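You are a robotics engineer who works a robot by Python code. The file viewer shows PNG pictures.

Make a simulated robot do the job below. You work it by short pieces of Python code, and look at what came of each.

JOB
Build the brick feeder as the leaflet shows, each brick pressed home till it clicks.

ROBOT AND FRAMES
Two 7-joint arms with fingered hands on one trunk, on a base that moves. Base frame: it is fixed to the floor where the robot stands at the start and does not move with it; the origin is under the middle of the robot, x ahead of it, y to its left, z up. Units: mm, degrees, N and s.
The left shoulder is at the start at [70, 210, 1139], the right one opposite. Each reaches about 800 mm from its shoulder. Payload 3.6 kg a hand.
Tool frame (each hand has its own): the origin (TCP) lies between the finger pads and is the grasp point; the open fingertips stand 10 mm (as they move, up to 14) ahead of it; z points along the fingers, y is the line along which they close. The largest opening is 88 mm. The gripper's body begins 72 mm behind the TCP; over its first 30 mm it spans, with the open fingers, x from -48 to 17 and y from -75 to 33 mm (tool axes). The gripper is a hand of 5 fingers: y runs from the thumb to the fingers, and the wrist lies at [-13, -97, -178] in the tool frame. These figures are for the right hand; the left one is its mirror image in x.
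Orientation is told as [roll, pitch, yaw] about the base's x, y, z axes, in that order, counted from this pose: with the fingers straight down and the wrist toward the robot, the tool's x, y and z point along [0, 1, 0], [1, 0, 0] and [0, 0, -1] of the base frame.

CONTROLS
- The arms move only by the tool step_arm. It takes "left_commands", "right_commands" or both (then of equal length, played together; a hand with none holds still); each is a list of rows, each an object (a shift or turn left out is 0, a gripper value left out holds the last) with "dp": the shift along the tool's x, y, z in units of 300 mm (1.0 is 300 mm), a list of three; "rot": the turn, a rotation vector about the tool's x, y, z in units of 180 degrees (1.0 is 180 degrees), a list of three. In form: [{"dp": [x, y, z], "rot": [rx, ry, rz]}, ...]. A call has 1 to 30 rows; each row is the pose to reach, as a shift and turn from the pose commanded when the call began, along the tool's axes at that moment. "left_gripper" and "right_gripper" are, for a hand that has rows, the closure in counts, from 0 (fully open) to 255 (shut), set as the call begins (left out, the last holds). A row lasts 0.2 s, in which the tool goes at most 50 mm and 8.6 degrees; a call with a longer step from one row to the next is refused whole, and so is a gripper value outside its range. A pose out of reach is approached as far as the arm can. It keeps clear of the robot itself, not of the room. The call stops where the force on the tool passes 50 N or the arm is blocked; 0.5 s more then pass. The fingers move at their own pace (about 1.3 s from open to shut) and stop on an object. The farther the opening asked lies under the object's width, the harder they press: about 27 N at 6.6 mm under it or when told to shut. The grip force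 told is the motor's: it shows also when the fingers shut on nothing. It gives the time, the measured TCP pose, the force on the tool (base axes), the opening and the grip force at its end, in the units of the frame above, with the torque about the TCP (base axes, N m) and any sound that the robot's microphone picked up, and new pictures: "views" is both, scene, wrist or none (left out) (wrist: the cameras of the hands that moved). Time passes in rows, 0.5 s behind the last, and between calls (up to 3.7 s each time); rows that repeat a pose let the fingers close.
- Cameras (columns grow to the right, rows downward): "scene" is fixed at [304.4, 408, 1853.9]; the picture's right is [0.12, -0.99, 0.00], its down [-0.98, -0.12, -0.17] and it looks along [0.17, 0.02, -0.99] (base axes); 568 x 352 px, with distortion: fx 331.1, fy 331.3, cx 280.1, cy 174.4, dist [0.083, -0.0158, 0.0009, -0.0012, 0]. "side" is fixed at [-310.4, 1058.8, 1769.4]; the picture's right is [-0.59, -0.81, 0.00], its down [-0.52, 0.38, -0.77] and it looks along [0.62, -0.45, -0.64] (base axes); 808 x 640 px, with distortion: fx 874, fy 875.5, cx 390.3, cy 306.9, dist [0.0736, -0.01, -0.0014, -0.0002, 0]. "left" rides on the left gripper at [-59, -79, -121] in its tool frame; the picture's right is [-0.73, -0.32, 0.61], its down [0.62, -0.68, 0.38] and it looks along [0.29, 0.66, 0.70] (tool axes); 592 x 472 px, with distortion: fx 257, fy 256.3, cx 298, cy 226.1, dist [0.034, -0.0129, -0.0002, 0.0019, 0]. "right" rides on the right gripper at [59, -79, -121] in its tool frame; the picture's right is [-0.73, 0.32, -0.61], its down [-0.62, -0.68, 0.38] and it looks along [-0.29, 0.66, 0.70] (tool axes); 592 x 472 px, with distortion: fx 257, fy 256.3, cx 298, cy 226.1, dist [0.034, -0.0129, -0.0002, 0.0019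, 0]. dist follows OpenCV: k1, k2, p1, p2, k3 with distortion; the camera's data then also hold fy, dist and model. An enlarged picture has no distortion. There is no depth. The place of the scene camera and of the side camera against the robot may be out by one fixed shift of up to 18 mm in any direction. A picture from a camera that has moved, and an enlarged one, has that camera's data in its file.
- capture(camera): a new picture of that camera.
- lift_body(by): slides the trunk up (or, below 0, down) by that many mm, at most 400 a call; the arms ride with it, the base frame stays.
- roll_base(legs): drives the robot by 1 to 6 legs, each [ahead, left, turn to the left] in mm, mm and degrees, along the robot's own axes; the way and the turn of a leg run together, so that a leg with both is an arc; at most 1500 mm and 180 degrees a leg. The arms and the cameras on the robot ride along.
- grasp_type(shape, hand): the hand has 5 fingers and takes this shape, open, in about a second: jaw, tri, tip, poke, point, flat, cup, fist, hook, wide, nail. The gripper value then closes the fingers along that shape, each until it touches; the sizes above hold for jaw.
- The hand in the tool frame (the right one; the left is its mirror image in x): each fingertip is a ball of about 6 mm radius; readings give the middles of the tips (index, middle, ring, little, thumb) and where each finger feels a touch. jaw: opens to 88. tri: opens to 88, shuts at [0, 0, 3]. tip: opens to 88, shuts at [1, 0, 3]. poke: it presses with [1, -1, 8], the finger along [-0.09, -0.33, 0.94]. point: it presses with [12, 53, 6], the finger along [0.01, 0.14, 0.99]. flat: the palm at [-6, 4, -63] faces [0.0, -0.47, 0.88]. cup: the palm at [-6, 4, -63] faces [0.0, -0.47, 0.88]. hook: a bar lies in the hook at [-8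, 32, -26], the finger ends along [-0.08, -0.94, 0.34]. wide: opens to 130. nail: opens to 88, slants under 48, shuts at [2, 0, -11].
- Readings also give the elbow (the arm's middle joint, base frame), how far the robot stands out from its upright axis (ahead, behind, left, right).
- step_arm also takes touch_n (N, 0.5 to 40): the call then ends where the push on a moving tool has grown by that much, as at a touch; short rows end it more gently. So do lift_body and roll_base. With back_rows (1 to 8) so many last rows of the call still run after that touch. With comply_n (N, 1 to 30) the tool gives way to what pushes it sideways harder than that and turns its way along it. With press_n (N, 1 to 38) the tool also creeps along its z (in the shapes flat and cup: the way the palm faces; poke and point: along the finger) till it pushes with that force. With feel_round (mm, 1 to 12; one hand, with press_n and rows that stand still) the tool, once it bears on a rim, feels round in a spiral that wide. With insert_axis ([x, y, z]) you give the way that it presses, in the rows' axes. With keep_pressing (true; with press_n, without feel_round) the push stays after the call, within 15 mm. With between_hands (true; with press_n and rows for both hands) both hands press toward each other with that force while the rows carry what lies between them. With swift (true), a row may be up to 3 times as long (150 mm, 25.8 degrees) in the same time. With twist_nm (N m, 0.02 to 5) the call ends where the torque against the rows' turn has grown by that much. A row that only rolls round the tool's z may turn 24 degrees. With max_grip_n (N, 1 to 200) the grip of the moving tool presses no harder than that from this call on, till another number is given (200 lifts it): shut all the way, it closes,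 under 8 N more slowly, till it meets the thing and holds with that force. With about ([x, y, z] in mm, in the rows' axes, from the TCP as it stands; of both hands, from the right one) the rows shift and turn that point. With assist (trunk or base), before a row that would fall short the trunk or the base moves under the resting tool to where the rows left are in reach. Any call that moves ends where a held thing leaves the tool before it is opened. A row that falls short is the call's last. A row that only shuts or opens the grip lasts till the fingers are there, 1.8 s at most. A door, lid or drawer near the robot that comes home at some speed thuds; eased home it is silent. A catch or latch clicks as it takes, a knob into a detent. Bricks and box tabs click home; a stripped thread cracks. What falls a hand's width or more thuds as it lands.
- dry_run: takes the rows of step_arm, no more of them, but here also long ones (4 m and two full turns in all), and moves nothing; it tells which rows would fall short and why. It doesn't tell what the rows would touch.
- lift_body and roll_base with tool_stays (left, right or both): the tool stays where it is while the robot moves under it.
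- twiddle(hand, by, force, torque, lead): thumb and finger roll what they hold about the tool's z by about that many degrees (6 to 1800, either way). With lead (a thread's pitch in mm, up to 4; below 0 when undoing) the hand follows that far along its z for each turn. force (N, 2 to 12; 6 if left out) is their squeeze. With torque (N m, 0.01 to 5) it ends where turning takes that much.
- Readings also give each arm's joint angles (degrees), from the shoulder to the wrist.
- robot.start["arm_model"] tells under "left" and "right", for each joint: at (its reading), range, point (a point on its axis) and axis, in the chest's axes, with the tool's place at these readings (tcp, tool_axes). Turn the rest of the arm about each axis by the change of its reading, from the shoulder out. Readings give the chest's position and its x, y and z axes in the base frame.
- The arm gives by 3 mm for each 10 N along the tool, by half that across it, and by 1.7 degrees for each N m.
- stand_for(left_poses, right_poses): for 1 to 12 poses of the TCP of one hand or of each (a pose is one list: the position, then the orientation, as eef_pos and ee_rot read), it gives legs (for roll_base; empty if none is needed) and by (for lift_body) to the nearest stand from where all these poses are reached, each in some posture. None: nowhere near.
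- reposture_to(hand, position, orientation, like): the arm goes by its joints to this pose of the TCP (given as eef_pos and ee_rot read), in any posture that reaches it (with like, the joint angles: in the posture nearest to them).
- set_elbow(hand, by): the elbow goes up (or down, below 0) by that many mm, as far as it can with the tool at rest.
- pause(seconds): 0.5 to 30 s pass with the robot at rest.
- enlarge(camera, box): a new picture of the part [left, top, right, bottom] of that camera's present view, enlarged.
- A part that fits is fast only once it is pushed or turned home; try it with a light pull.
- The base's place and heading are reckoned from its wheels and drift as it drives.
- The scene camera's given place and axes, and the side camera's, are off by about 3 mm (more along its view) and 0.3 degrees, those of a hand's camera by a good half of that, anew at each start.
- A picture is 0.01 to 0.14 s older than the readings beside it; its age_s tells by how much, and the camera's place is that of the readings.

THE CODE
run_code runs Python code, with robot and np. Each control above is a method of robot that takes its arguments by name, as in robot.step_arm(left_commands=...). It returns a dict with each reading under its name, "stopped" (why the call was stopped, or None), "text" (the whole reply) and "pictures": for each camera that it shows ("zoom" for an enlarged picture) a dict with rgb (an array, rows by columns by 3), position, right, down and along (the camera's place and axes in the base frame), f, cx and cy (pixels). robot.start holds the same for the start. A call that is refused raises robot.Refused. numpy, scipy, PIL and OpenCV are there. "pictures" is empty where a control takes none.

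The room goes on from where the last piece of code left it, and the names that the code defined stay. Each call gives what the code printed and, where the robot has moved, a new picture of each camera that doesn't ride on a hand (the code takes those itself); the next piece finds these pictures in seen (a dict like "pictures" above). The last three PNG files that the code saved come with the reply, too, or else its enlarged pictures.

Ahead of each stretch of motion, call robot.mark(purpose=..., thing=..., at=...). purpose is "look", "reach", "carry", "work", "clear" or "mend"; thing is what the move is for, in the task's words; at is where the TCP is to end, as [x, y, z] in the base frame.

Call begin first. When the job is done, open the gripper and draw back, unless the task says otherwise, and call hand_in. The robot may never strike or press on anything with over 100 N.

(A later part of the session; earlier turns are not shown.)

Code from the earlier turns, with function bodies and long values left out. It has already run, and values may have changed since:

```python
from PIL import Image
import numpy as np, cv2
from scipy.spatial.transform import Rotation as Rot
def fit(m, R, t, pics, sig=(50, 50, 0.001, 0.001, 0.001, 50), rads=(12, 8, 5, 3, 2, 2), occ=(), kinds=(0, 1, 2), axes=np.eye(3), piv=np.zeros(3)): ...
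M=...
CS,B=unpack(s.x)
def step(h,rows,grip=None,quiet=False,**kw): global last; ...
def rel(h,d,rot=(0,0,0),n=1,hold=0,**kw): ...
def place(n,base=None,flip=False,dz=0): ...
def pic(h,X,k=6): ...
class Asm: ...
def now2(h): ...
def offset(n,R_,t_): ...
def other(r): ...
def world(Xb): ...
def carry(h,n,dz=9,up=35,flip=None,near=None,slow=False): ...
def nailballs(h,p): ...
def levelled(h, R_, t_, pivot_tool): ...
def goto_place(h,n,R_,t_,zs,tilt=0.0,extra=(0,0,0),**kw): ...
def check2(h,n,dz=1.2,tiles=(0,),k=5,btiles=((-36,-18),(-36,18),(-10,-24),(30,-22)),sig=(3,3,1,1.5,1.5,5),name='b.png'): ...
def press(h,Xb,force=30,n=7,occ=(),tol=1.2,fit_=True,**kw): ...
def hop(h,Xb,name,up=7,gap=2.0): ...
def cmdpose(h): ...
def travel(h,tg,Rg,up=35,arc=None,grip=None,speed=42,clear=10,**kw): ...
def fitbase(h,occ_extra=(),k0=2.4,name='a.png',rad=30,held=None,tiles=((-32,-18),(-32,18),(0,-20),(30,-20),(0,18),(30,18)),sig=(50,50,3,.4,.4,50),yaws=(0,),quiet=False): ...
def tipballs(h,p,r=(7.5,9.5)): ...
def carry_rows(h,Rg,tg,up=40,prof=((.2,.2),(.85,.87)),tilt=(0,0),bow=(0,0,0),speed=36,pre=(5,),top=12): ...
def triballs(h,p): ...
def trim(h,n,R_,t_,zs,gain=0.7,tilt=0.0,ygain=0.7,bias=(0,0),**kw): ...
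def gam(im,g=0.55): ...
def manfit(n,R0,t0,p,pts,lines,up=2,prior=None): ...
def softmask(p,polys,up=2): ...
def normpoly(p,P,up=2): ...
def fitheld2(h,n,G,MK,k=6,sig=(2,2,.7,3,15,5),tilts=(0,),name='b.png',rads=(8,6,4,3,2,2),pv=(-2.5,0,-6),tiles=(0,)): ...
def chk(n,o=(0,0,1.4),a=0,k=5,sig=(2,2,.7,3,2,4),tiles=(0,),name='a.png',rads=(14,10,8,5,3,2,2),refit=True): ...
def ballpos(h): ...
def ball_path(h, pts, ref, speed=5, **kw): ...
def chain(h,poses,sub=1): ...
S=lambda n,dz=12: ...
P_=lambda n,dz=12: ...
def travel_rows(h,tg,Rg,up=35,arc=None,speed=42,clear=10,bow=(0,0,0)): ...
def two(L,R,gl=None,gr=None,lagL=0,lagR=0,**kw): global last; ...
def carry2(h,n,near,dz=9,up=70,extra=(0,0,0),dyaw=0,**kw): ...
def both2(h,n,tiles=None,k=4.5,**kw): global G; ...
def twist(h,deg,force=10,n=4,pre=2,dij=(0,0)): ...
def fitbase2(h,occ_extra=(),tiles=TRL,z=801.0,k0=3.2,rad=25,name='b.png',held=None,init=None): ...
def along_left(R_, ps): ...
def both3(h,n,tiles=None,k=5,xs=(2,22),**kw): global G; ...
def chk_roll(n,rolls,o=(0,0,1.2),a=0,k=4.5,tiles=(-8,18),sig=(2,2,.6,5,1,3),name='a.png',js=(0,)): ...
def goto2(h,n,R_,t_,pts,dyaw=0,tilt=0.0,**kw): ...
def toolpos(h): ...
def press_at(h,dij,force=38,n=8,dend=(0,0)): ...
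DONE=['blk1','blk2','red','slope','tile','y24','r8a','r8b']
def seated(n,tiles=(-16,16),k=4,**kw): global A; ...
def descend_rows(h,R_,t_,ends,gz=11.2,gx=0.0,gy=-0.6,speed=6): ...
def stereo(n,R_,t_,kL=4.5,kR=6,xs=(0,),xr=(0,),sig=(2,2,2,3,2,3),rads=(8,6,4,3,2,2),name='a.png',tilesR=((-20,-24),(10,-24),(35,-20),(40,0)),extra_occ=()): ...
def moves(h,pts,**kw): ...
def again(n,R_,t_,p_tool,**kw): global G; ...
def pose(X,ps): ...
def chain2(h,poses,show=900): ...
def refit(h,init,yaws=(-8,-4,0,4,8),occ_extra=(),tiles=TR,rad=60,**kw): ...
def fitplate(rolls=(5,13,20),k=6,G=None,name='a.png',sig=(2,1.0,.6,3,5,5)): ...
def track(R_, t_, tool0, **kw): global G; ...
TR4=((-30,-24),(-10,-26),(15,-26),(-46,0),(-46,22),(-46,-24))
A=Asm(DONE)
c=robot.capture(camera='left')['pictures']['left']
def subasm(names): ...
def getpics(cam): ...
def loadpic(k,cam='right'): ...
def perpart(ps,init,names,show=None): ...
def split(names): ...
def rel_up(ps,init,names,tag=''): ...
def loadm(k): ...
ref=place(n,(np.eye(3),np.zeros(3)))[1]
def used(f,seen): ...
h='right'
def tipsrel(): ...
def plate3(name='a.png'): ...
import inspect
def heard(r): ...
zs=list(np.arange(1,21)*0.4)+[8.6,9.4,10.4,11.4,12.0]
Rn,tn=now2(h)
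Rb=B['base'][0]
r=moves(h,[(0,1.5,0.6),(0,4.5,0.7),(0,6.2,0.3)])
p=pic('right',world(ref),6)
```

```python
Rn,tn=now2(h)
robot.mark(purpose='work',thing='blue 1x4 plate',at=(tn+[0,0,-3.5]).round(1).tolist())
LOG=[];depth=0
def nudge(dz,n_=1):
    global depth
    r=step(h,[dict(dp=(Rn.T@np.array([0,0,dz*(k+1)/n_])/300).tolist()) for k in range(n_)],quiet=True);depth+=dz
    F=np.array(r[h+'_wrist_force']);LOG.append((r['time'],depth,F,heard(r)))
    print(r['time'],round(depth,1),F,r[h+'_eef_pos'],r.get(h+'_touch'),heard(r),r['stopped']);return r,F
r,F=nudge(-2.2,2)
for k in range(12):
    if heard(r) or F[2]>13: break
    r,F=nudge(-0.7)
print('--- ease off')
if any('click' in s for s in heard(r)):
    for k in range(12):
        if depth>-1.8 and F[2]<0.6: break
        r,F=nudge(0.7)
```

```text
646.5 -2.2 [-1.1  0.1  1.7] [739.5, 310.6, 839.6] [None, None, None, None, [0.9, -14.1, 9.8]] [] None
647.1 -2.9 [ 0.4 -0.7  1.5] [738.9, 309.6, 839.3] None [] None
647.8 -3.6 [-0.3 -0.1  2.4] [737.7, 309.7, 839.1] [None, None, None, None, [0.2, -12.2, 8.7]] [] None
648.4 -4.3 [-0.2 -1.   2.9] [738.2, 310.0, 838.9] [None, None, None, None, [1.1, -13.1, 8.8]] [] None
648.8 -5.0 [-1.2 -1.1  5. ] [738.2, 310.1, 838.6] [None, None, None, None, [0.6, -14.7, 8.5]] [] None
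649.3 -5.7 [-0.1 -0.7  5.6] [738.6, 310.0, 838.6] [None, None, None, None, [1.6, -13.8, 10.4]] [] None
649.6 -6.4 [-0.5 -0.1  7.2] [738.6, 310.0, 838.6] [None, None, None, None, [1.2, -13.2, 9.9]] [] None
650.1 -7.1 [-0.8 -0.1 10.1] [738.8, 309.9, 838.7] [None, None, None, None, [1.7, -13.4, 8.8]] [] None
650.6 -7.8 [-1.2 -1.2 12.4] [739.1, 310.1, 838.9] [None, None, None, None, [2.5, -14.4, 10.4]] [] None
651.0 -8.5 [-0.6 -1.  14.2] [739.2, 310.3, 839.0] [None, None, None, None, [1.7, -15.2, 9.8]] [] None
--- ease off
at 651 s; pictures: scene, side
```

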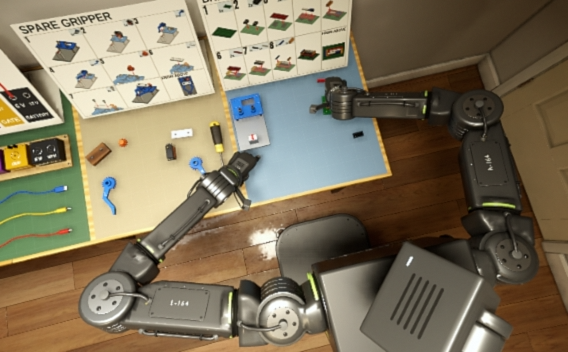

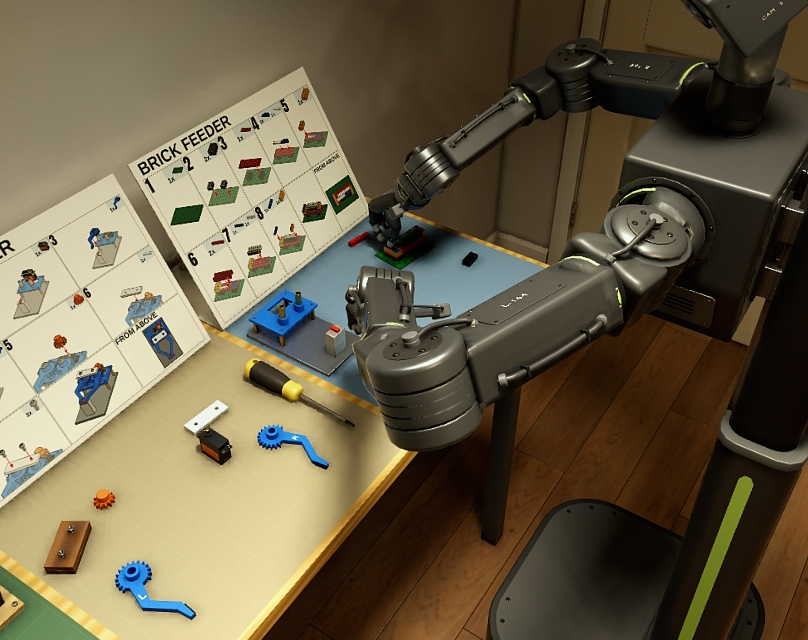

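```python
r,F=nudge(-0.7)
for k in range(12):
    if heard(r) or F[2]>28 or r[h+'_eef_pos'][2]<836.6 or np.hypot(*F[:2])>6 or r['stopped']: break
    r,F=nudge(-0.8)
print('--- ease off')
if not r['stopped']:
    robot.mark(purpose='clear',thing='blue 1x4 plate',at=tn.round(1).tolist())
    for k in range(24):
        if depth>-1.8: break
        r,F=nudge(0.8)
```

```text
653.7 -9.2 [-0.1 -1.4 14.4] [739.0, 310.4, 838.6] [None, None, None, None, [1.5, -14.3, 8.8]] [] None
654.5 -10.0 [-1.9 -3.  17.7] [738.9, 310.4, 838.7] [None, None, None, None, [1.9, -14.0, 8.9]] [] None
654.8 -10.8 [-0.7 -2.5 18.1] [738.9, 310.4, 838.7] [None, None, None, None, [1.7, -14.0, 9.1]] [] None
655.5 -11.6 [-0.9 -1.8 21.6] [739.0, 311.4, 839.7] [None, None, None, None, [1.7, -14.6, 10.0]] [] None
656.0 -12.4 [-1.  -3.5 20.1] [740.0, 310.6, 838.0] [None, None, None, None, [0.7, -15.6, 10.2]] [] None
656.3 -13.2 [-0.4 -2.3 19.8] [739.8, 310.5, 837.9] [None, None, None, None, [2.0, -14.1, 10.1]] [] None
656.7 -14.0 [-1.9 -3.2 23.5] [738.5, 310.4, 838.3] [None, None, None, None, [2.3, -13.7, 9.3]] [] None
657.2 -14.8 [-0.8 -4.2 25.2] [738.0, 310.3, 838.2] [None, None, None, None, [2.8, -14.4, 9.8]] [] None
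658.1 -15.6 [-1.  -3.7 26. ] [737.3, 310.3, 837.4] [None, None, None, None, [1.5, -12.9, 10.1]] [] None
658.7 -16.4 [-0.9 -3.3 27.1] [738.6, 310.5, 838.3] [None, None, None, None, [2.9, -13.7, 9.4]] [] None
659.1 -17.2 [-1.6 -4.3 29.8] [738.9, 310.7, 838.4] [None, None, None, None, [2.9, -14.3, 8.9]] [] None
--- ease off
659.9 -16.4 [ 0.  -3.8 32.5] [739.5, 310.6, 838.4] [None, None, None, None, [2.4, -14.2, 10.1]] [] None
660.4 -15.6 [-0.8 -2.1 29.7] [739.3, 310.1, 838.1] [None, None, None, None, [2.8, -15.0, 9.5]] [] None
661.0 -14.8 [-0.8 -3.  26.5] [739.7, 309.8, 839.2] [None, None, None, None, [3.3, -15.7, 9.5]] [] None
661.4 -14.0 [ 0.1 -4.4 25.8] [739.5, 309.8, 839.1] [None, None, None, None, [3.2, -14.8, 10.1]] [] None
661.9 -13.2 [-0.3 -3.2 23.3] [739.2, 309.8, 838.8] [None, None, None, None, [2.8, -14.9, 8.9]] [] None
662.3 -12.4 [-0.8 -2.6 22.8] [739.3, 309.8, 838.8] [None, None, None, None, [3.6, -15.4, 9.4]] [] None
663.1 -11.6 [-0.9 -4.1 21.3] [740.5, 311.8, 838.2] [None, None, None, None, [1.8, -15.3, 9.4]] [] None
663.4 -10.8 [-0.3 -3.2 20.9] [740.3, 311.7, 838.2] [None, None, None, None, [1.7, -15.2, 10.5]] [] None
664.4 -10.0 [-1.  -3.6 17. ] [739.9, 311.4, 837.6] [None, None, None, None, [2.8, -14.4, 9.1]] [] None
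664.9 -9.2 [-1.7 -3.7 16.7] [739.6, 311.3, 838.0] [None, None, None, None, [3.2, -14.2, 9.5]] [] None
665.7 -8.4 [-1.7 -3.2 13.6] [739.0, 310.3, 839.7] [None, None, None, None, [3.2, -14.5, 9.8]] [] None
666.1 -7.6 [-1.  -2.4 12.8] [739.0, 310.4, 839.5] [None, None, None, None, [3.1, -15.2, 9.9]] [] None
666.6 -6.8 [-1.1 -1.5 11.3] [739.0, 310.5, 839.4] [None, None, None, None, [2.7, -14.8, 9.7]] [] None
667.1 -6.0 [-1.3 -2.5  9.2] [738.5, 310.4, 839.4] [None, None, None, None, [3.0, -13.5, 9.9]] [] None
667.6 -5.2 [-0.4 -1.9  7.7] [738.7, 311.5, 839.1] [None, None, None, None, [2.8, -13.7, 8.9]] [] None
668.4 -4.4 [-1.5 -1.3  7. ] [738.7, 311.3, 839.5] [None, None, None, None, [1.4, -12.6, 9.9]] [] None
669.0 -3.6 [-1.   0.4  5.1] [739.6, 311.1, 837.6] [None, None, None, None, [3.3, -13.8, 9.2]] [] None
669.4 -2.8 [-0.7 -0.1  4.8] [739.7, 311.5, 837.9] [None, None, None, None, [1.2, -14.3, 8.9]] [] None
670.0 -2.0 [0.3 0.8 1.2] [739.1, 310.8, 839.7] [None, None, None, None, [-0.5, -11.4, 8.7]] [] None
670.3 -1.2 [0.  0.7 0.8] [739.1, 310.7, 840.0] [None, None, None, None, [0.0, -11.6, 8.9]] [] None
at 670 s; pictures: scene, side
```

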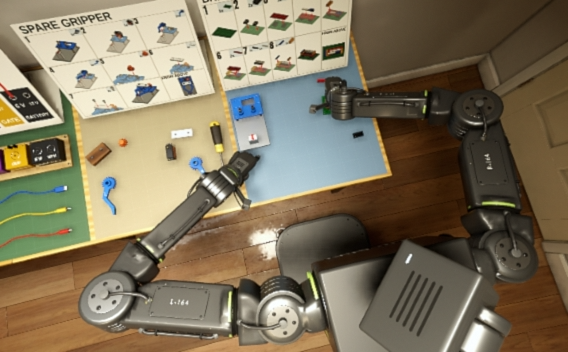

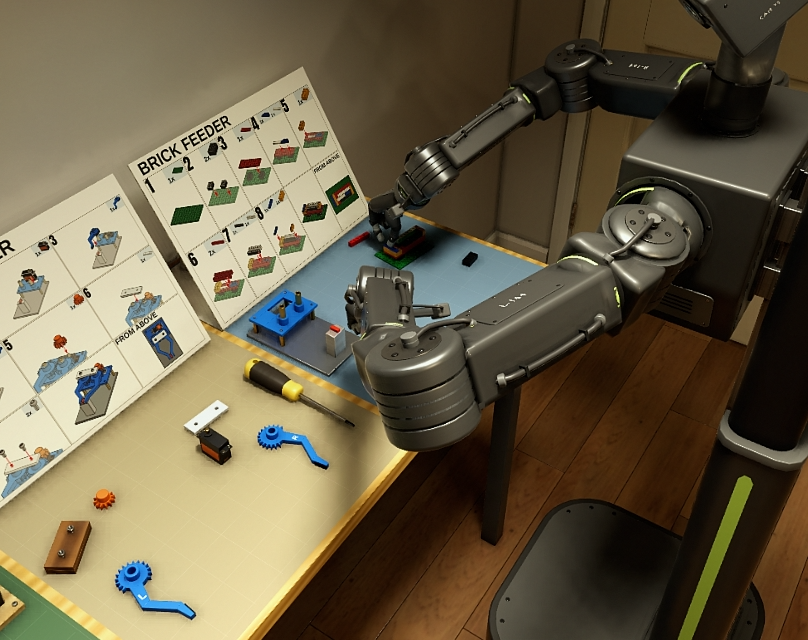

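```python
Rn,tn=now2(h);Rb=B['base'][0]
robot.mark(purpose='mend',thing='blue 1x4 plate',at=(tn+Rb@np.array([0,11.5,2.5])).round(1).tolist())
r=moves(h,[(0,0,0.8),(0,0,2.0),(0,3,2.8),(0,8,2.9),(0,11.5,2.6)]);other(r)
fitbase2(h,tiles=TR4,name=None);tipsrel()
R_,t_=plate3('a4.png')
p=pic('right',world(ref),6);Image.fromarray(gam(cv2.resize(p['rgb'],None,fx=2,fy=2,interpolation=cv2.INTER_CUBIC),.6)).save('b4.png')
```

```text
t 674.0 stop None pos [751.8, 313.3, 841.6] rot [0.0, 0.4, 9.3] F [0.6, 0.5, -0.1] M [0.04, -0.01, 0.0] gap 13.6 grip 0.0
  tips [[1.4, 11.9, 3.0], [-6.9, -3.6, -40.0], [-19.8, -5.5, -46.9], [-30.7, -6.5, -51.8], [0.4, -12.4, 2.3]] q [79.1, 22.2, -103.5, 85.0, 42.0, -67.6, 90.9]
   right joints allow a turn about the tool's z of [70.0, -50.0]
[]
base [733.47 272.38 800.34] 11.59 tilt [0.28 0.31] {'n': 6401, 'inl': 0.74, 'sd': array([0.02, 0.03, 0.06, 0.04, 0.04, 0.02])}
index [ 0.1  37.05 13.03] thumb [ 0.14 12.73 13.72] touch []
404 0.68 [0.07 0.07 0.08 0.38 0.65 0.31]
bpl off place (i,j,z) mm [-0.08 -0.07  0.02] turn [ 0.31  0.94 -0.1 ]
at 691 s; pictures: scene, side, b4.png
```

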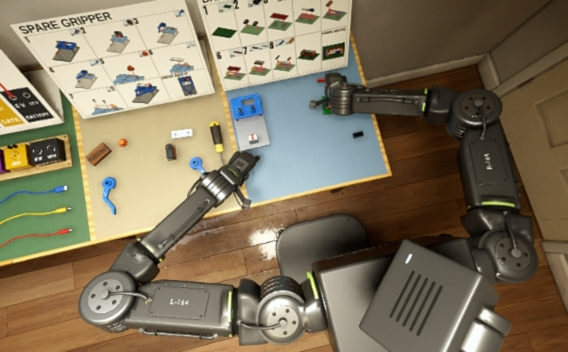

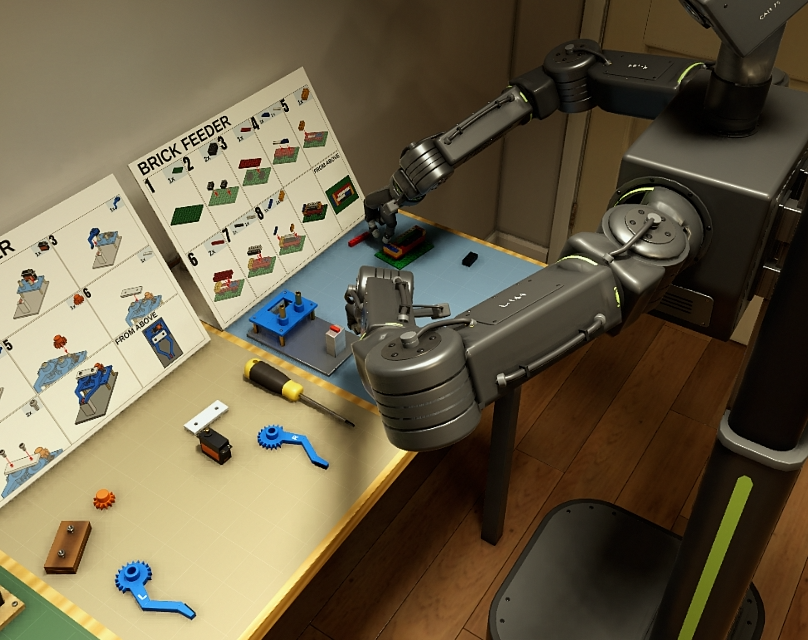

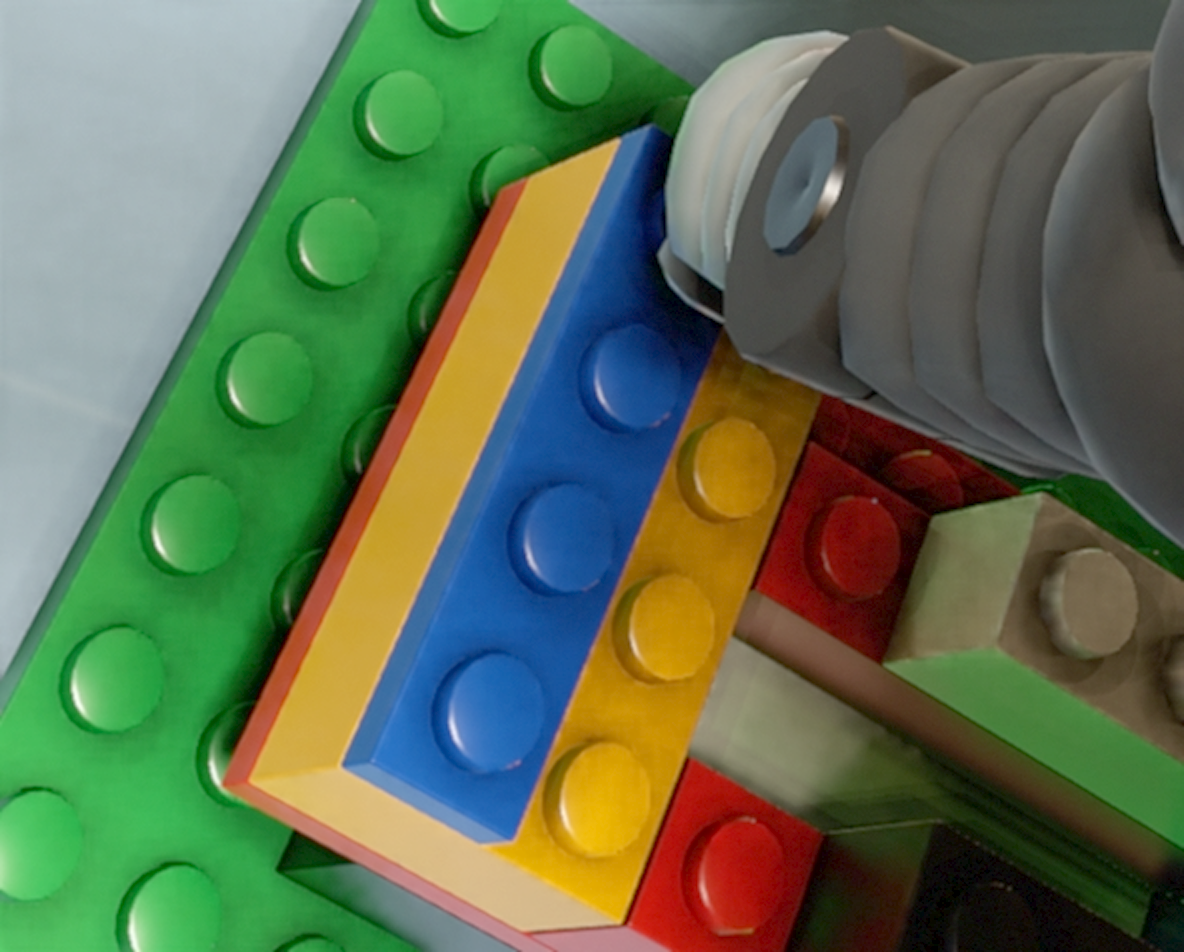

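```python
Rn,tn=now2(h);depth=0
robot.mark(purpose='work',thing='blue 1x4 plate',at=(tn+[0,0,-3]).round(1).tolist())
r=moves(h,[(0,-0.4,-1.0),(0,-0.7,-2.0)]);depth=-2.0;other(r)
for k in range(12):
    r,F=nudge(-0.7)
    if heard(r) or F[2]>12 or r[h+'_eef_pos'][2]<836.6 or r['stopped']: break
print('--- ease off')
robot.mark(purpose='clear',thing='blue 1x4 plate',at=tn.round(1).tolist())
for k in range(24):
    if depth>-0.6: break
    r,F=nudge(0.7)
```

```text
t 693.5 stop None pos [750.0, 313.5, 839.6] rot [0.0, 0.4, 9.3] F [-0.1, -0.1, 0.8] M [-0.01, -0.01, 0.03] gap 13.6 grip 0.1
  tips [[1.4, 11.9, 3.0], [-6.9, -3.6, -40.0], [-19.8, -5.5, -46.9], [-30.7, -6.5, -51.8], [0.4, -12.4, 2.3]] q [78.9, 22.0, -103.5, 84.8, 41.7, -67.6, 91.0]
   right_touch [None, None, None, None, [-0.3, -14.6, 10.9]]
   right joints allow a turn about the tool's z of [70.0, -50.0]
[]
694.0 -2.7 [ 0.2 -0.1  2.2] [749.5, 313.7, 839.5] [None, None, None, None, [0.2, -13.8, 9.9]] [] None
694.5 -3.4 [-0.2  1.1  2.4] [747.8, 313.5, 840.8] [None, None, None, None, [1.3, -14.0, 10.5]] [] None
694.9 -4.1 [-0.3 -0.2  3.5] [748.2, 313.5, 840.7] [None, None, None, None, [0.6, -14.1, 10.3]] [] None
695.6 -4.8 [-1.2  0.9  6.6] [748.1, 313.6, 841.2] [None, None, None, None, [1.4, -14.7, 9.4]] [] None
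695.9 -5.5 [-1.   0.4  6.3] [748.0, 313.7, 841.0] [None, None, None, None, [1.3, -14.3, 10.6]] [] None
696.4 -6.2 [-0.3  0.5  6.9] [747.7, 313.3, 840.5] [None, None, None, None, [0.6, -14.5, 10.1]] [] None
697.0 -6.9 [0.  0.2 9.7] [748.2, 313.5, 840.5] [None, None, None, None, [1.6, -13.7, 9.6]] [] None
697.4 -7.6 [-0.3 -0.2 10.5] [748.3, 313.7, 840.7] [None, None, None, None, [1.4, -14.2, 10.4]] [] None
697.7 -8.3 [ 0.   0.4 10.9] [747.9, 313.8, 840.7] [None, None, None, None, [0.5, -13.4, 9.4]] [] None
698.1 -9.0 [-0.7 -1.  12. ] [749.1, 314.3, 840.1] [None, None, None, None, [0.8, -14.1, 10.6]] [] None
698.5 -9.7 [-0.8 -0.4 13.6] [749.1, 314.5, 840.1] [None, None, None, None, [0.0, -15.1, 10.3]] [] None
--- ease off
699.1 -9.0 [-0.2 -0.7 14.5] [748.7, 314.6, 840.0] [None, None, None, None, [0.2, -14.1, 10.1]] [] None
699.8 -8.3 [ 1.  -0.6 11.9] [750.3, 314.0, 840.6] [None, None, None, None, [0.3, -14.4, 10.0]] [] None
700.1 -7.6 [ 0.6 -1.2 12.7] [750.1, 314.0, 840.5] [None, None, None, None, [-0.5, -15.2, 9.2]] [] None
700.8 -6.9 [ 0.3 -2.1 10.2] [750.3, 313.8, 840.1] [None, None, None, None, [-0.2, -15.0, 9.2]] [] None
701.6 -6.2 [ 0.5 -1.1 10.8] [750.0, 313.1, 840.7] [None, None, None, None, [1.1, -15.0, 9.8]] [] None
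702.2 -5.5 [ 0.6 -0.2  7.4] [751.6, 313.6, 840.9] [None, None, None, None, [1.8, -15.0, 11.2]] [] None
703.0 -4.8 [0.1 0.2 5.1] [751.5, 313.5, 840.6] [None, None, None, None, [0.6, -15.0, 9.5]] [] None
703.4 -4.1 [-0.2 -0.2  5.8] [751.2, 313.5, 841.0] [None, None, None, None, [1.1, -15.3, 9.7]] [] None
703.8 -3.4 [0.5 0.1 4.6] [751.2, 313.5, 841.0] [None, None, None, None, [1.3, -15.4, 9.7]] [] None
704.3 -2.7 [0.2 0.7 2.1] [751.1, 313.6, 841.1] [None, None, None, None, [0.9, -15.4, 10.2]] [] None
704.9 -2.0 [-0.3 -0.9  0.5] [749.8, 312.0, 839.6] None [] None
705.4 -1.3 [-0.7 -0.1  0.5] [749.9, 312.0, 839.9] None [] None
706.0 -0.6 [ 0.5 -0.7  0.1] [751.1, 311.9, 841.6] None [] None
at 706 s; pictures: scene, side
```

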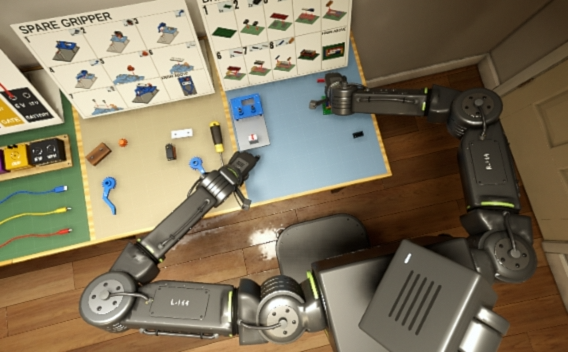

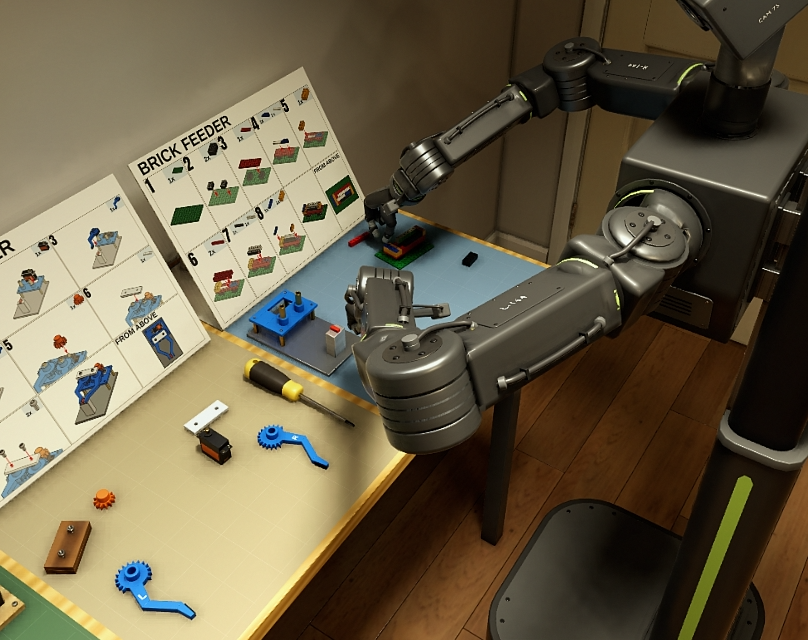

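```python
Rn,tn=now2(h);Rb,tb=B['base']
n='w6';ref=np.array([16.,4.,25.6])
cur=Rb.T@(tn+Rn@np.array([0.3,-12.3,2.6])-tb);goal=np.array([16,4.3,35.2+1.7+6+3.5]);d=goal-cur;print(cur,d)
robot.mark(purpose='reach',thing='white 1x6 brick',at=(tn+Rb@d).round(1).tolist())
r=moves(h,[(0,0,2),(1,0,6),(7,-1,d[2]+3),(d[0]*.4,d[1]*.4,d[2]+4),(d[0]*.75,d[1]*.75,d[2]+3),(d[0]*.95,d[1]*.95,d[2]+1),tuple(d)]);other(r)
fitbase2(h,tiles=TR4,name='b5.png');tipsrel()
```

```text
[-35.72  12.51  39.42] [51.72 -8.21  6.98]
t 709.9 stop None pos [753.5, 261.1, 848.3] rot [0.0, 0.3, 9.3] F [-0.6, -0.2, 0.9] M [-0.02, 0.01, 0.01] gap 12.5 grip 0.2
  tips [[1.4, 11.9, 3.0], [-6.9, -3.6, -40.0], [-19.8, -5.5, -46.9], [-30.7, -6.5, -51.8], [0.0, -12.2, 3.3]] q [82.0, 31.7, -105.8, 94.7, 41.7, -66.9, 91.7]
   right joints allow a turn about the tool's z of [80.0, -50.0]
[]
base [732.8  274.04 800.92] 11.6 tilt [0.23 0.4 ] {'n': 6293, 'inl': 0.77, 'sd': array([0.02, 0.01, 0.05, 0.03, 0.03, 0.02])}
index [-0.68 24.85 20.5 ] thumb [-0.25  0.72 20.2 ] touch []
at 715 s; pictures: scene, side, b5.png
```

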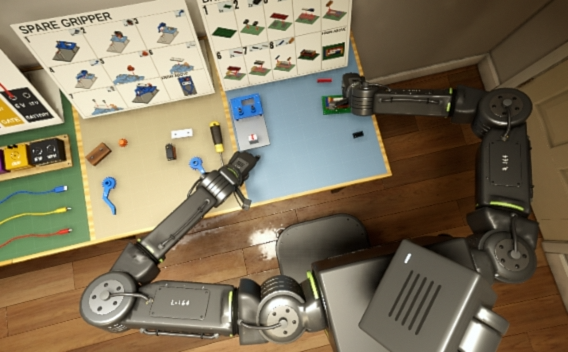

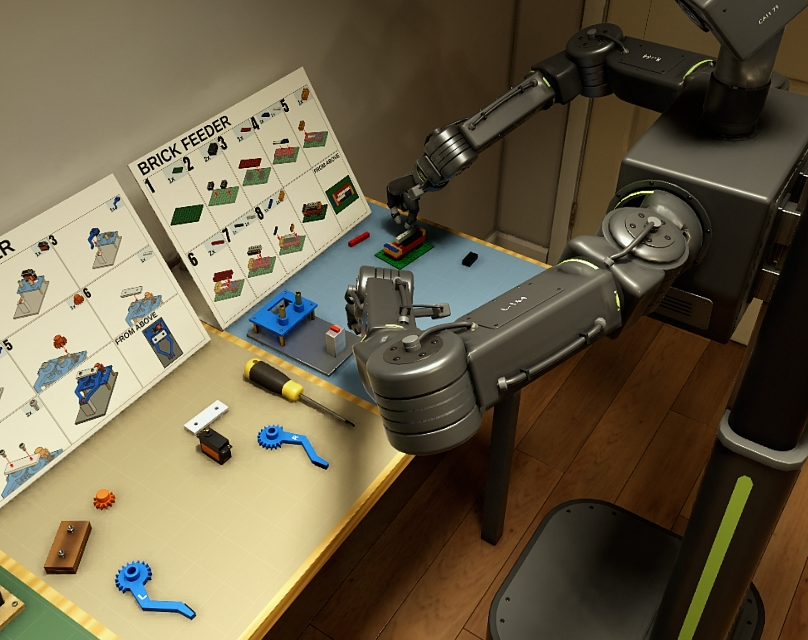

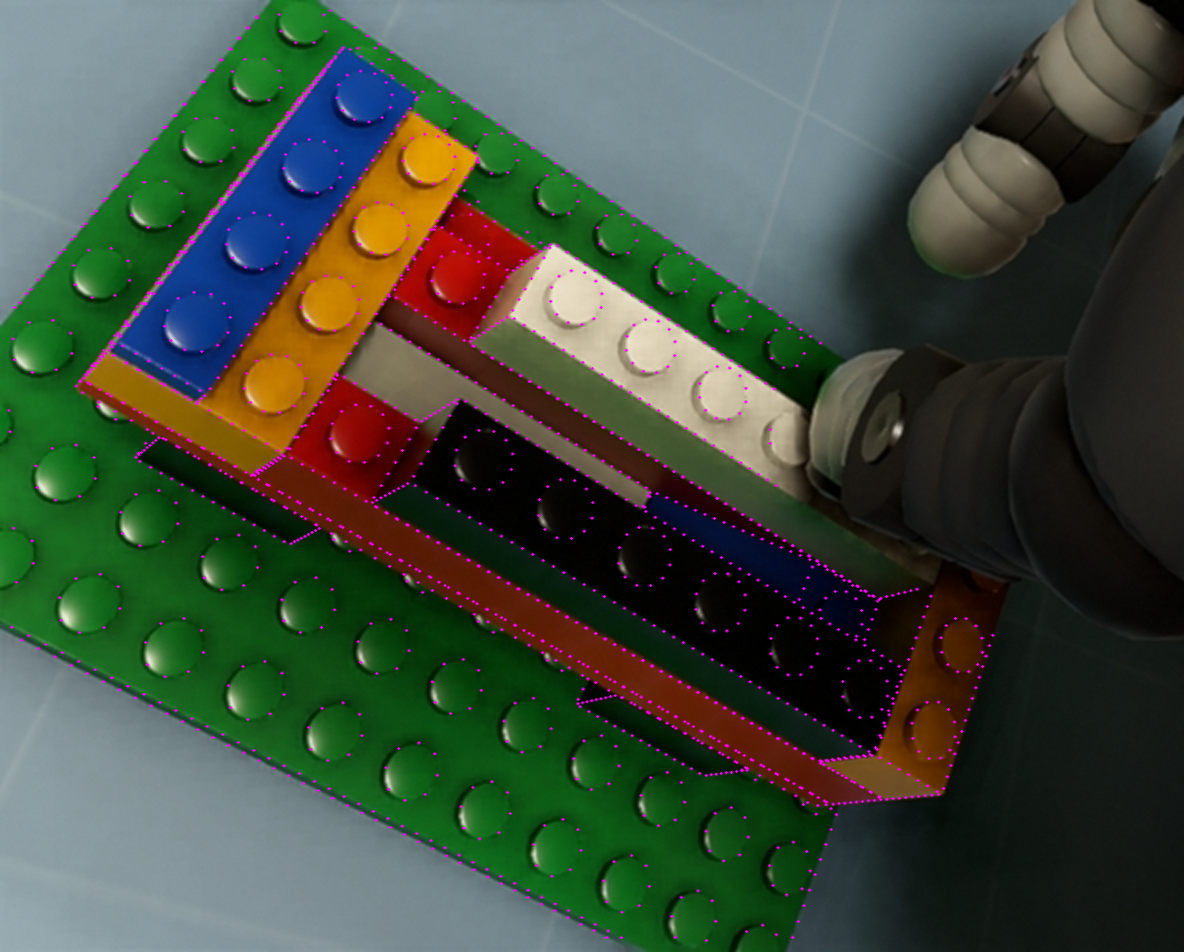

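```python
Rn,tn=now2(h);Rb,tb=B['base']
robot.mark(purpose='work',thing='white 1x6 brick',at=(tn+Rb@np.array([0.2,0.8,-3.5])).round(1).tolist())
zs=[-1.2,-2.2,-3.0,-4.0,-5.2,-6.5,-7.8,-9.1,-10.4,-11.5,-12.2,-12.2,-12.2]
r=moves(h,[(0.2,0.8,z) for z in zs]);other(r);tipsrel()
r1=r
if not r['stopped']:
    robot.mark(purpose='clear',thing='white 1x6 brick',at=(tn+[0,0,8]).round(1).tolist())
    zs=list(np.arange(1,15)*0.8)+[12.2,14,17,20]
    r=moves(h,[(0,0,z) for z in zs]);other(r)
fitbase2(h,tiles=TR4,name='b6.png');tipsrel()
```

```text
t 719.7 stop None pos [753.1, 261.5, 845.4] rot [0.3, 0.4, 9.4] F [-1.6, -2.1, 21.8] M [0.01, 0.33, 0.02] gap 14.0 grip 0.1
  tips [[1.4, 11.9, 3.0], [-6.9, -3.6, -40.0], [-19.8, -5.5, -46.9], [-30.7, -6.5, -51.8], [-1.4, -11.8, 1.8]] q [81.3, 31.4, -105.5, 93.2, 41.9, -65.8, 90.9]
   left_mean force [-0.58, -0.07, -0.04]
   right_mean force [-2.11, -1.04, 20.98]
   right_touch [None, None, None, None, [2.1, -15.3, 9.4]]
   right joints allow a turn about the tool's z of [80.0, -50.0]
[]
index [-1.33 25.71 17.27] thumb [ 0.6   1.93 18.55] touch [array([-3.11, -1.47, 11.  ])]
t 724.0 stop None pos [752.9, 259.4, 857.6] rot [-0.1, 0.5, 9.3] F [0.1, 0.2, -0.8] M [0.0, 0.0, 0.02] gap 12.9 grip 0.1
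  tips [[1.4, 11.9, 3.0], [-6.9, -3.6, -40.0], [-19.8, -5.5, -46.9], [-30.7, -6.5, -51.8], [-0.7, -12.4, 3.1]] q [82.3, 32.2, -104.7, 95.4, 42.4, -67.7, 90.7]
   right joints allow a turn about the tool's z of [80.0, -50.0]
   heard click
['heard: click']
base [729.61 274.31 800.69] 11.58 tilt [0.53 0.35] {'n': 6312, 'inl': 0.71, 'sd': array([0.02, 0.02, 0.05, 0.05, 0.03, 0.02])}
index [ 2.28 27.67 28.53] thumb [ 3.45  3.31 28.34] touch []
at 729 s; pictures: scene, side, b6.png
```

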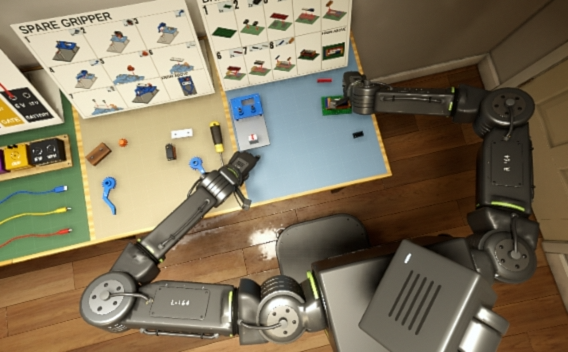

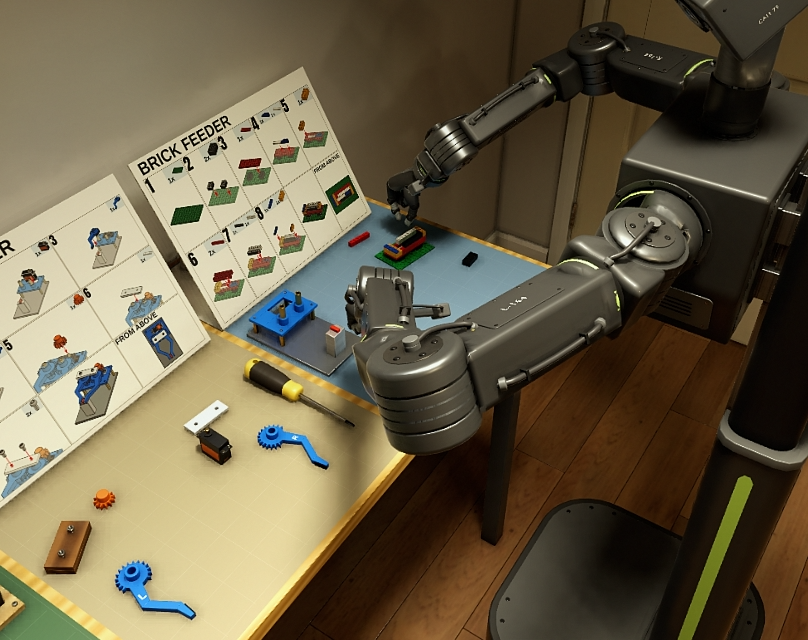

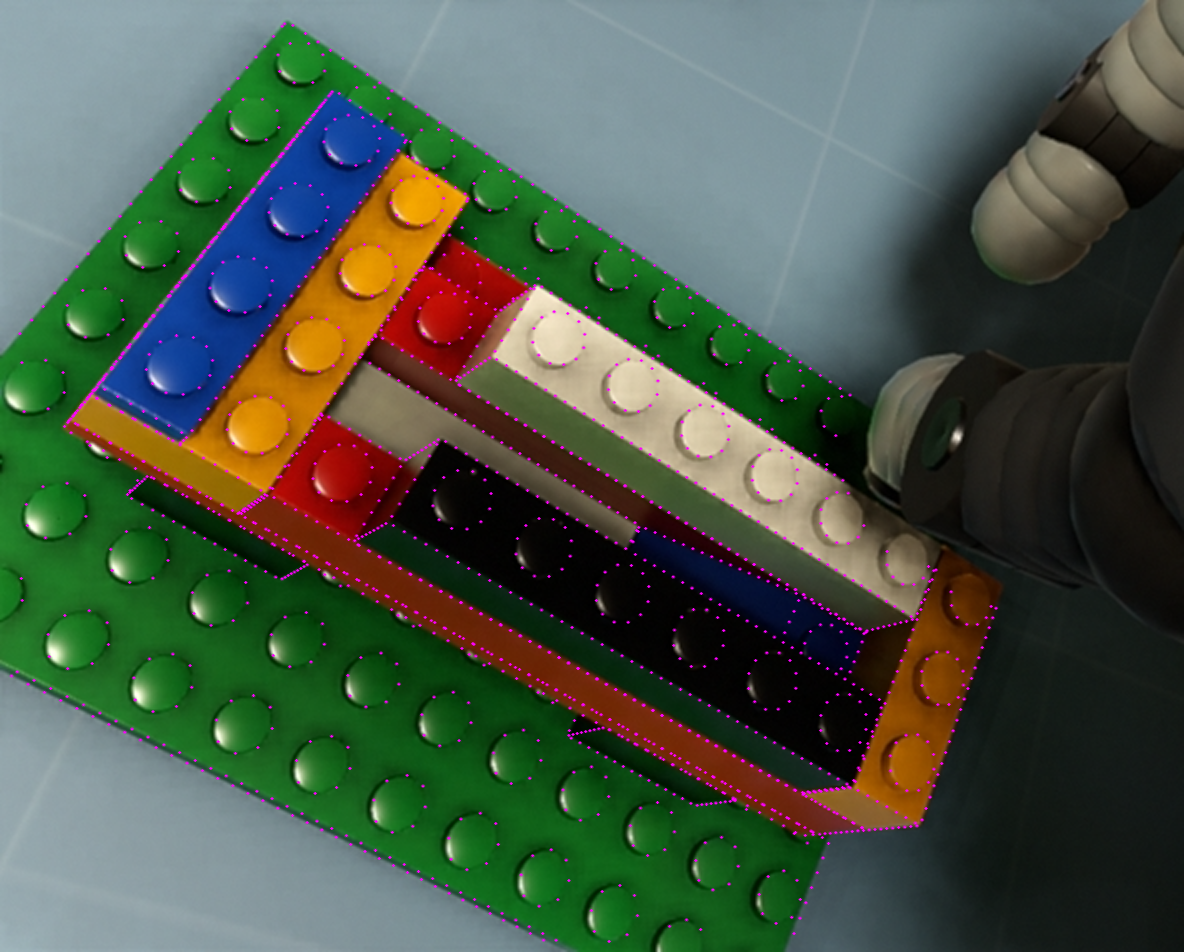

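```python
pB=p
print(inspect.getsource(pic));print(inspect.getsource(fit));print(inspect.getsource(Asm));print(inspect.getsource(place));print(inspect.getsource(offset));print(TR4)
c=robot.capture(camera='right');print(c.keys());print(c['text'][:600])
```

```text
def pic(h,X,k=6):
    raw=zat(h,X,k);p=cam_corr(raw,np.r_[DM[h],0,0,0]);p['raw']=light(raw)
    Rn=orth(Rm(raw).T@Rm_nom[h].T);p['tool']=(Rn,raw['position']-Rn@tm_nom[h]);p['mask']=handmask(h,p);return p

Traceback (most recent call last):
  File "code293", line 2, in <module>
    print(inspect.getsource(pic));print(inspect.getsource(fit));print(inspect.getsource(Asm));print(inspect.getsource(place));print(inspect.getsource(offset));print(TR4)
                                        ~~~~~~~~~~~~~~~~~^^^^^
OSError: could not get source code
at 729 s; pictures: none, as the robot has not moved
```

```python
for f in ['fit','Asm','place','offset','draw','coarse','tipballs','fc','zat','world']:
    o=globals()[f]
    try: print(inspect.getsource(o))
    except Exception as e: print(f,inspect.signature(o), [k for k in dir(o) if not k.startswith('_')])
print(TR4,list(M.keys()));print({k:(getattr(v,'shape',v) if not isinstance(v,list) else len(v)) for k,v in vars(A).items()})
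c=robot.capture(camera='right');print(c.keys());print(c['text'][:600])
```

```text
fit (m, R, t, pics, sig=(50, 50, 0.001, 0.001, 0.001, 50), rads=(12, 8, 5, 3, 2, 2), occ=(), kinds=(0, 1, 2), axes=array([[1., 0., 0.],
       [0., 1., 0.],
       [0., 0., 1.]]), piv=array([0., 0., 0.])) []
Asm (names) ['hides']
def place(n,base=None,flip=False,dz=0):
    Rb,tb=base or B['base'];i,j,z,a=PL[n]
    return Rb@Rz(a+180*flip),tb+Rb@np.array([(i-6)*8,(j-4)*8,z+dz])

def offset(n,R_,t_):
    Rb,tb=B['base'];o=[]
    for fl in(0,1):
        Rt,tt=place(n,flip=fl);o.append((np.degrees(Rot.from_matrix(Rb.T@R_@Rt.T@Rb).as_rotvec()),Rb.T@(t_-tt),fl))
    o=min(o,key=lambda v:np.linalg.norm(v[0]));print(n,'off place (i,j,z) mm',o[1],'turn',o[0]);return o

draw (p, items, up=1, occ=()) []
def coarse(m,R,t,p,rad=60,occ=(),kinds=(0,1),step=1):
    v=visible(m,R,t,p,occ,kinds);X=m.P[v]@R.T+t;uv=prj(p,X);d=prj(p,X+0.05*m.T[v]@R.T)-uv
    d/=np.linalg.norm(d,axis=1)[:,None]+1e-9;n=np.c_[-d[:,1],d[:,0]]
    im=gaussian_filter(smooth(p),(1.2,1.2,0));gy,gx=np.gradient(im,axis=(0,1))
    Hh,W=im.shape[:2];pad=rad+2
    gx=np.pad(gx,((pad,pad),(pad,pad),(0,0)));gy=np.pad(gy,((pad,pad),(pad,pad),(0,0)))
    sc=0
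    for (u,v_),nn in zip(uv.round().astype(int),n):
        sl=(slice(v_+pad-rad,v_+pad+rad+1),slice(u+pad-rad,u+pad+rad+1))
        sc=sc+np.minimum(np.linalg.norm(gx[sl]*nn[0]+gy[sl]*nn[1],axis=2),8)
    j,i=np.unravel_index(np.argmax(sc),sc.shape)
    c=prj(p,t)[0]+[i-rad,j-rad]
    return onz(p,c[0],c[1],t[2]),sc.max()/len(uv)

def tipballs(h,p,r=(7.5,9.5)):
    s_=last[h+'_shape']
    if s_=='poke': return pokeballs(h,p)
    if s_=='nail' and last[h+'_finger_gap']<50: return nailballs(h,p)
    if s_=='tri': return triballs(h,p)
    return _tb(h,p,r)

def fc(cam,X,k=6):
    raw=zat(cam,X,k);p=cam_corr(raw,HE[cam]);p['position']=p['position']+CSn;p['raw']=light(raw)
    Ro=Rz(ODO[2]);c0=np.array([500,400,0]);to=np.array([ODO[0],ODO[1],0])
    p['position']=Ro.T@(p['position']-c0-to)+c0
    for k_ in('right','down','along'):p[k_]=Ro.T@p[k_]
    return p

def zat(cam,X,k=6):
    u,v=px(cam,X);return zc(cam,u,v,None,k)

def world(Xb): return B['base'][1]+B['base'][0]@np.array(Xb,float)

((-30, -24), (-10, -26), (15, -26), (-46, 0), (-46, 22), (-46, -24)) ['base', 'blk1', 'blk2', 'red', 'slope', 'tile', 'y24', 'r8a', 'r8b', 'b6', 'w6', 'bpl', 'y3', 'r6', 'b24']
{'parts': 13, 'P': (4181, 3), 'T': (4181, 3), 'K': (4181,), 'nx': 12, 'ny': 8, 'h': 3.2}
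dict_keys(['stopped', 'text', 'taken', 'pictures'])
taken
at 731 s; pictures: none, as the robot has not moved
```

```python
Rb,tb=B['base']
TL=[(-36,8,28),(-36,-10,20),(-12,-2,30),(12,-4,32),(32,-6,32),(-30,-26,3),(0,-26,3),(28,-26,3),(-44,22,3),(-10,26,3),(-8,-16,14),(22,-16,14)]
PS=[pic('right',world(x),6) for x in TL]
def perpart(PS,Rb,tb,names,occ0,sig=(.3,.3,.5,.5,.5,.5)):
    Rb,tb,inf=fit(A,Rb,tb,PS,occ=occ0,sig=(50,50,2,.3,.3,50),rads=(5,4,3,2,2));print('all',tb,inf['n'],inf['inl'])
    out={}
    for nm in names:
        R_,t_=(Rb,tb) if nm=='base' else place(nm,(Rb,tb))
        oc=list(occ0)+[(M[d],)+place(d,(Rb,tb)) for d in DONE if d!=nm]
        try:
            R2,t2,inf=fit(M[nm],R_,t_,PS,occ=oc,sig=sig,rads=(4,3,2,2),axes=Rb)
            o=Rb.T@(t2-t_);a=np.degrees(Rot.from_matrix(Rb.T@R2@R_.T@Rb).as_rotvec());out[nm]=(o,a)
            print('%-6s'%nm,o.round(2),a.round(2),inf['n'],inf['inl'],inf['sd'])
        except Exception as e: print(nm,'fail',e)
    return out
oc0=tipballs('right',PS[0])
o1=perpart(PS,Rb,tb,['base']+DONE,oc0)
print('z only');o2=perpart(PS,Rb,tb,['base']+DONE,oc0,sig=(.02,.02,.5,.02,.5,.02))
Image.fromarray(gam(np.vstack([np.hstack([PS[k]['rgb'] for k in (0,2,4)]),np.hstack([PS[k]['rgb'] for k in (1,10,11)])]),.55)).save('c1.png')
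```

```text
all [729.58 274.31 800.69] 8491 0.7
base   [ 0.12  0.06 -0.16] [ 0.36  0.04 -0.03] 1683 0.76 [0.02 0.02 0.06 0.08 0.1  0.03]
blk1   [-0.01  0.07 -0.16] [0.04 0.17 0.11] 132 0.92 [0.09 0.1  0.42 0.48 0.42 0.32]
blk2   [ 0.08  0.05 -0.01] [0.11 0.15 0.44] 174 0.98 [0.16 0.1  0.4  0.42 0.46 0.2 ]
red    [ 0.01 -0.06 -0.03] [-0.05 -0.07 -0.08] 204 0.91 [0.08 0.09 0.27 0.4  0.39 0.12]
slope  [ 0.15 -0.03 -0.03] [ 0.02  0.02 -0.03] 142 0.85 [0.15 0.14 0.37 0.46 0.46 0.28]
tile   [ 0.04 -0.08 -0.04] [ 0.01  0.   -0.03] 161 1.0 [0.13 0.14 0.39 0.5  0.47 0.19]
y24    [-0.01 -0.03 -0.04] [-0.14  0.07 -0.14] 523 0.71 [0.05 0.11 0.22 0.25 0.28 0.08]
r8a    [-0.05 -0.04 -0.25] [-0.3  -0.19 -0.08] 167 0.78 [0.13 0.11 0.42 0.42 0.43 0.12]
r8b    [ 0.08 -0.07 -0.23] [-0.15  0.01 -0.04] 178 0.74 [0.11 0.21 0.41 0.43 0.44 0.36]
w6     [ 0.03 -0.02 -0.09] [-0.08 -0.02  0.01] 733 0.81 [0.08 0.1  0.18 0.3  0.22 0.1 ]
b6     [ 0.09 -0.1   0.02] [-0.86 -0.44 -0.13] 913 0.82 [0.09 0.09 0.19 0.32 0.26 0.09]
y3     [ 0.06  0.01 -0.06] [-0.01  0.06 -0.08] 281 0.81 [0.18 0.1  0.31 0.32 0.37 0.26]
bpl    [-0.01 -0.02 -0.05] [-0.35  0.57 -0.12] 634 0.63 [0.03 0.11 0.28 0.31 0.41 0.09]
z only
all [729.58 274.31 800.69] 8491 0.7
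base   [ 0.03 -0.   -0.  ] [ 0.01  0.21 -0.  ] 1656 0.71 [0.01 0.01 0.05 0.02 0.08 0.02]
blk1   [0.   0.   0.08] [-0.    0.14  0.  ] 132 0.86 [0.02 0.02 0.17 0.02 0.36 0.02]
blk2   [ 0.   -0.    0.21] [0.   0.21 0.  ] 176 0.82 [0.02 0.02 0.16 0.02 0.44 0.02]
red    [-0.   -0.   -0.21] [ 0.    0.15 -0.  ] 203 0.9 [0.02 0.02 0.11 0.02 0.25 0.02]
slope  [ 0.   -0.   -0.19] [ 0.    0.23 -0.  ] 134 0.92 [0.02 0.02 0.09 0.02 0.37 0.02]
tile   [ 0.   -0.   -0.23] [ 0.    0.02 -0.  ] 161 0.99 [0.02 0.02 0.07 0.02 0.27 0.02]
y24    [-0.01  0.   -0.1 ] [-0.    0.04 -0.01] 524 0.67 [0.02 0.02 0.08 0.02 0.15 0.02]
r8a    [ 0.   -0.    0.03] [-0.  -0.4 -0. ] 242 0.79 [0.02 0.02 0.15 0.02 0.24 0.02]
r8b    [ 0.   -0.   -0.38] [-0.    0.25  0.  ] 183 0.74 [0.02 0.02 0.16 0.02 0.25 0.02]
w6     [ 0.01 -0.01 -0.09] [0. 0. 0.] 734 0.82 [0.02 0.02 0.05 0.02 0.1  0.02]
b6     [0.   0.01 0.26] [ 0.   -0.2  -0.01] 1206 0.69 [0.02 0.02 0.06 0.02 0.1  0.02]
y3     [ 0.   -0.    0.01] [ 0.    0.14 -0.  ] 297 0.81 [0.02 0.02 0.09 0.02 0.28 0.02]
bpl    [ 0.01  0.01 -0.12] [-0.    0.59  0.  ] 524 0.81 [0.02 0.02 0.08 0.02 0.31 0.02]
at 735 s; pictures: c1.png
```

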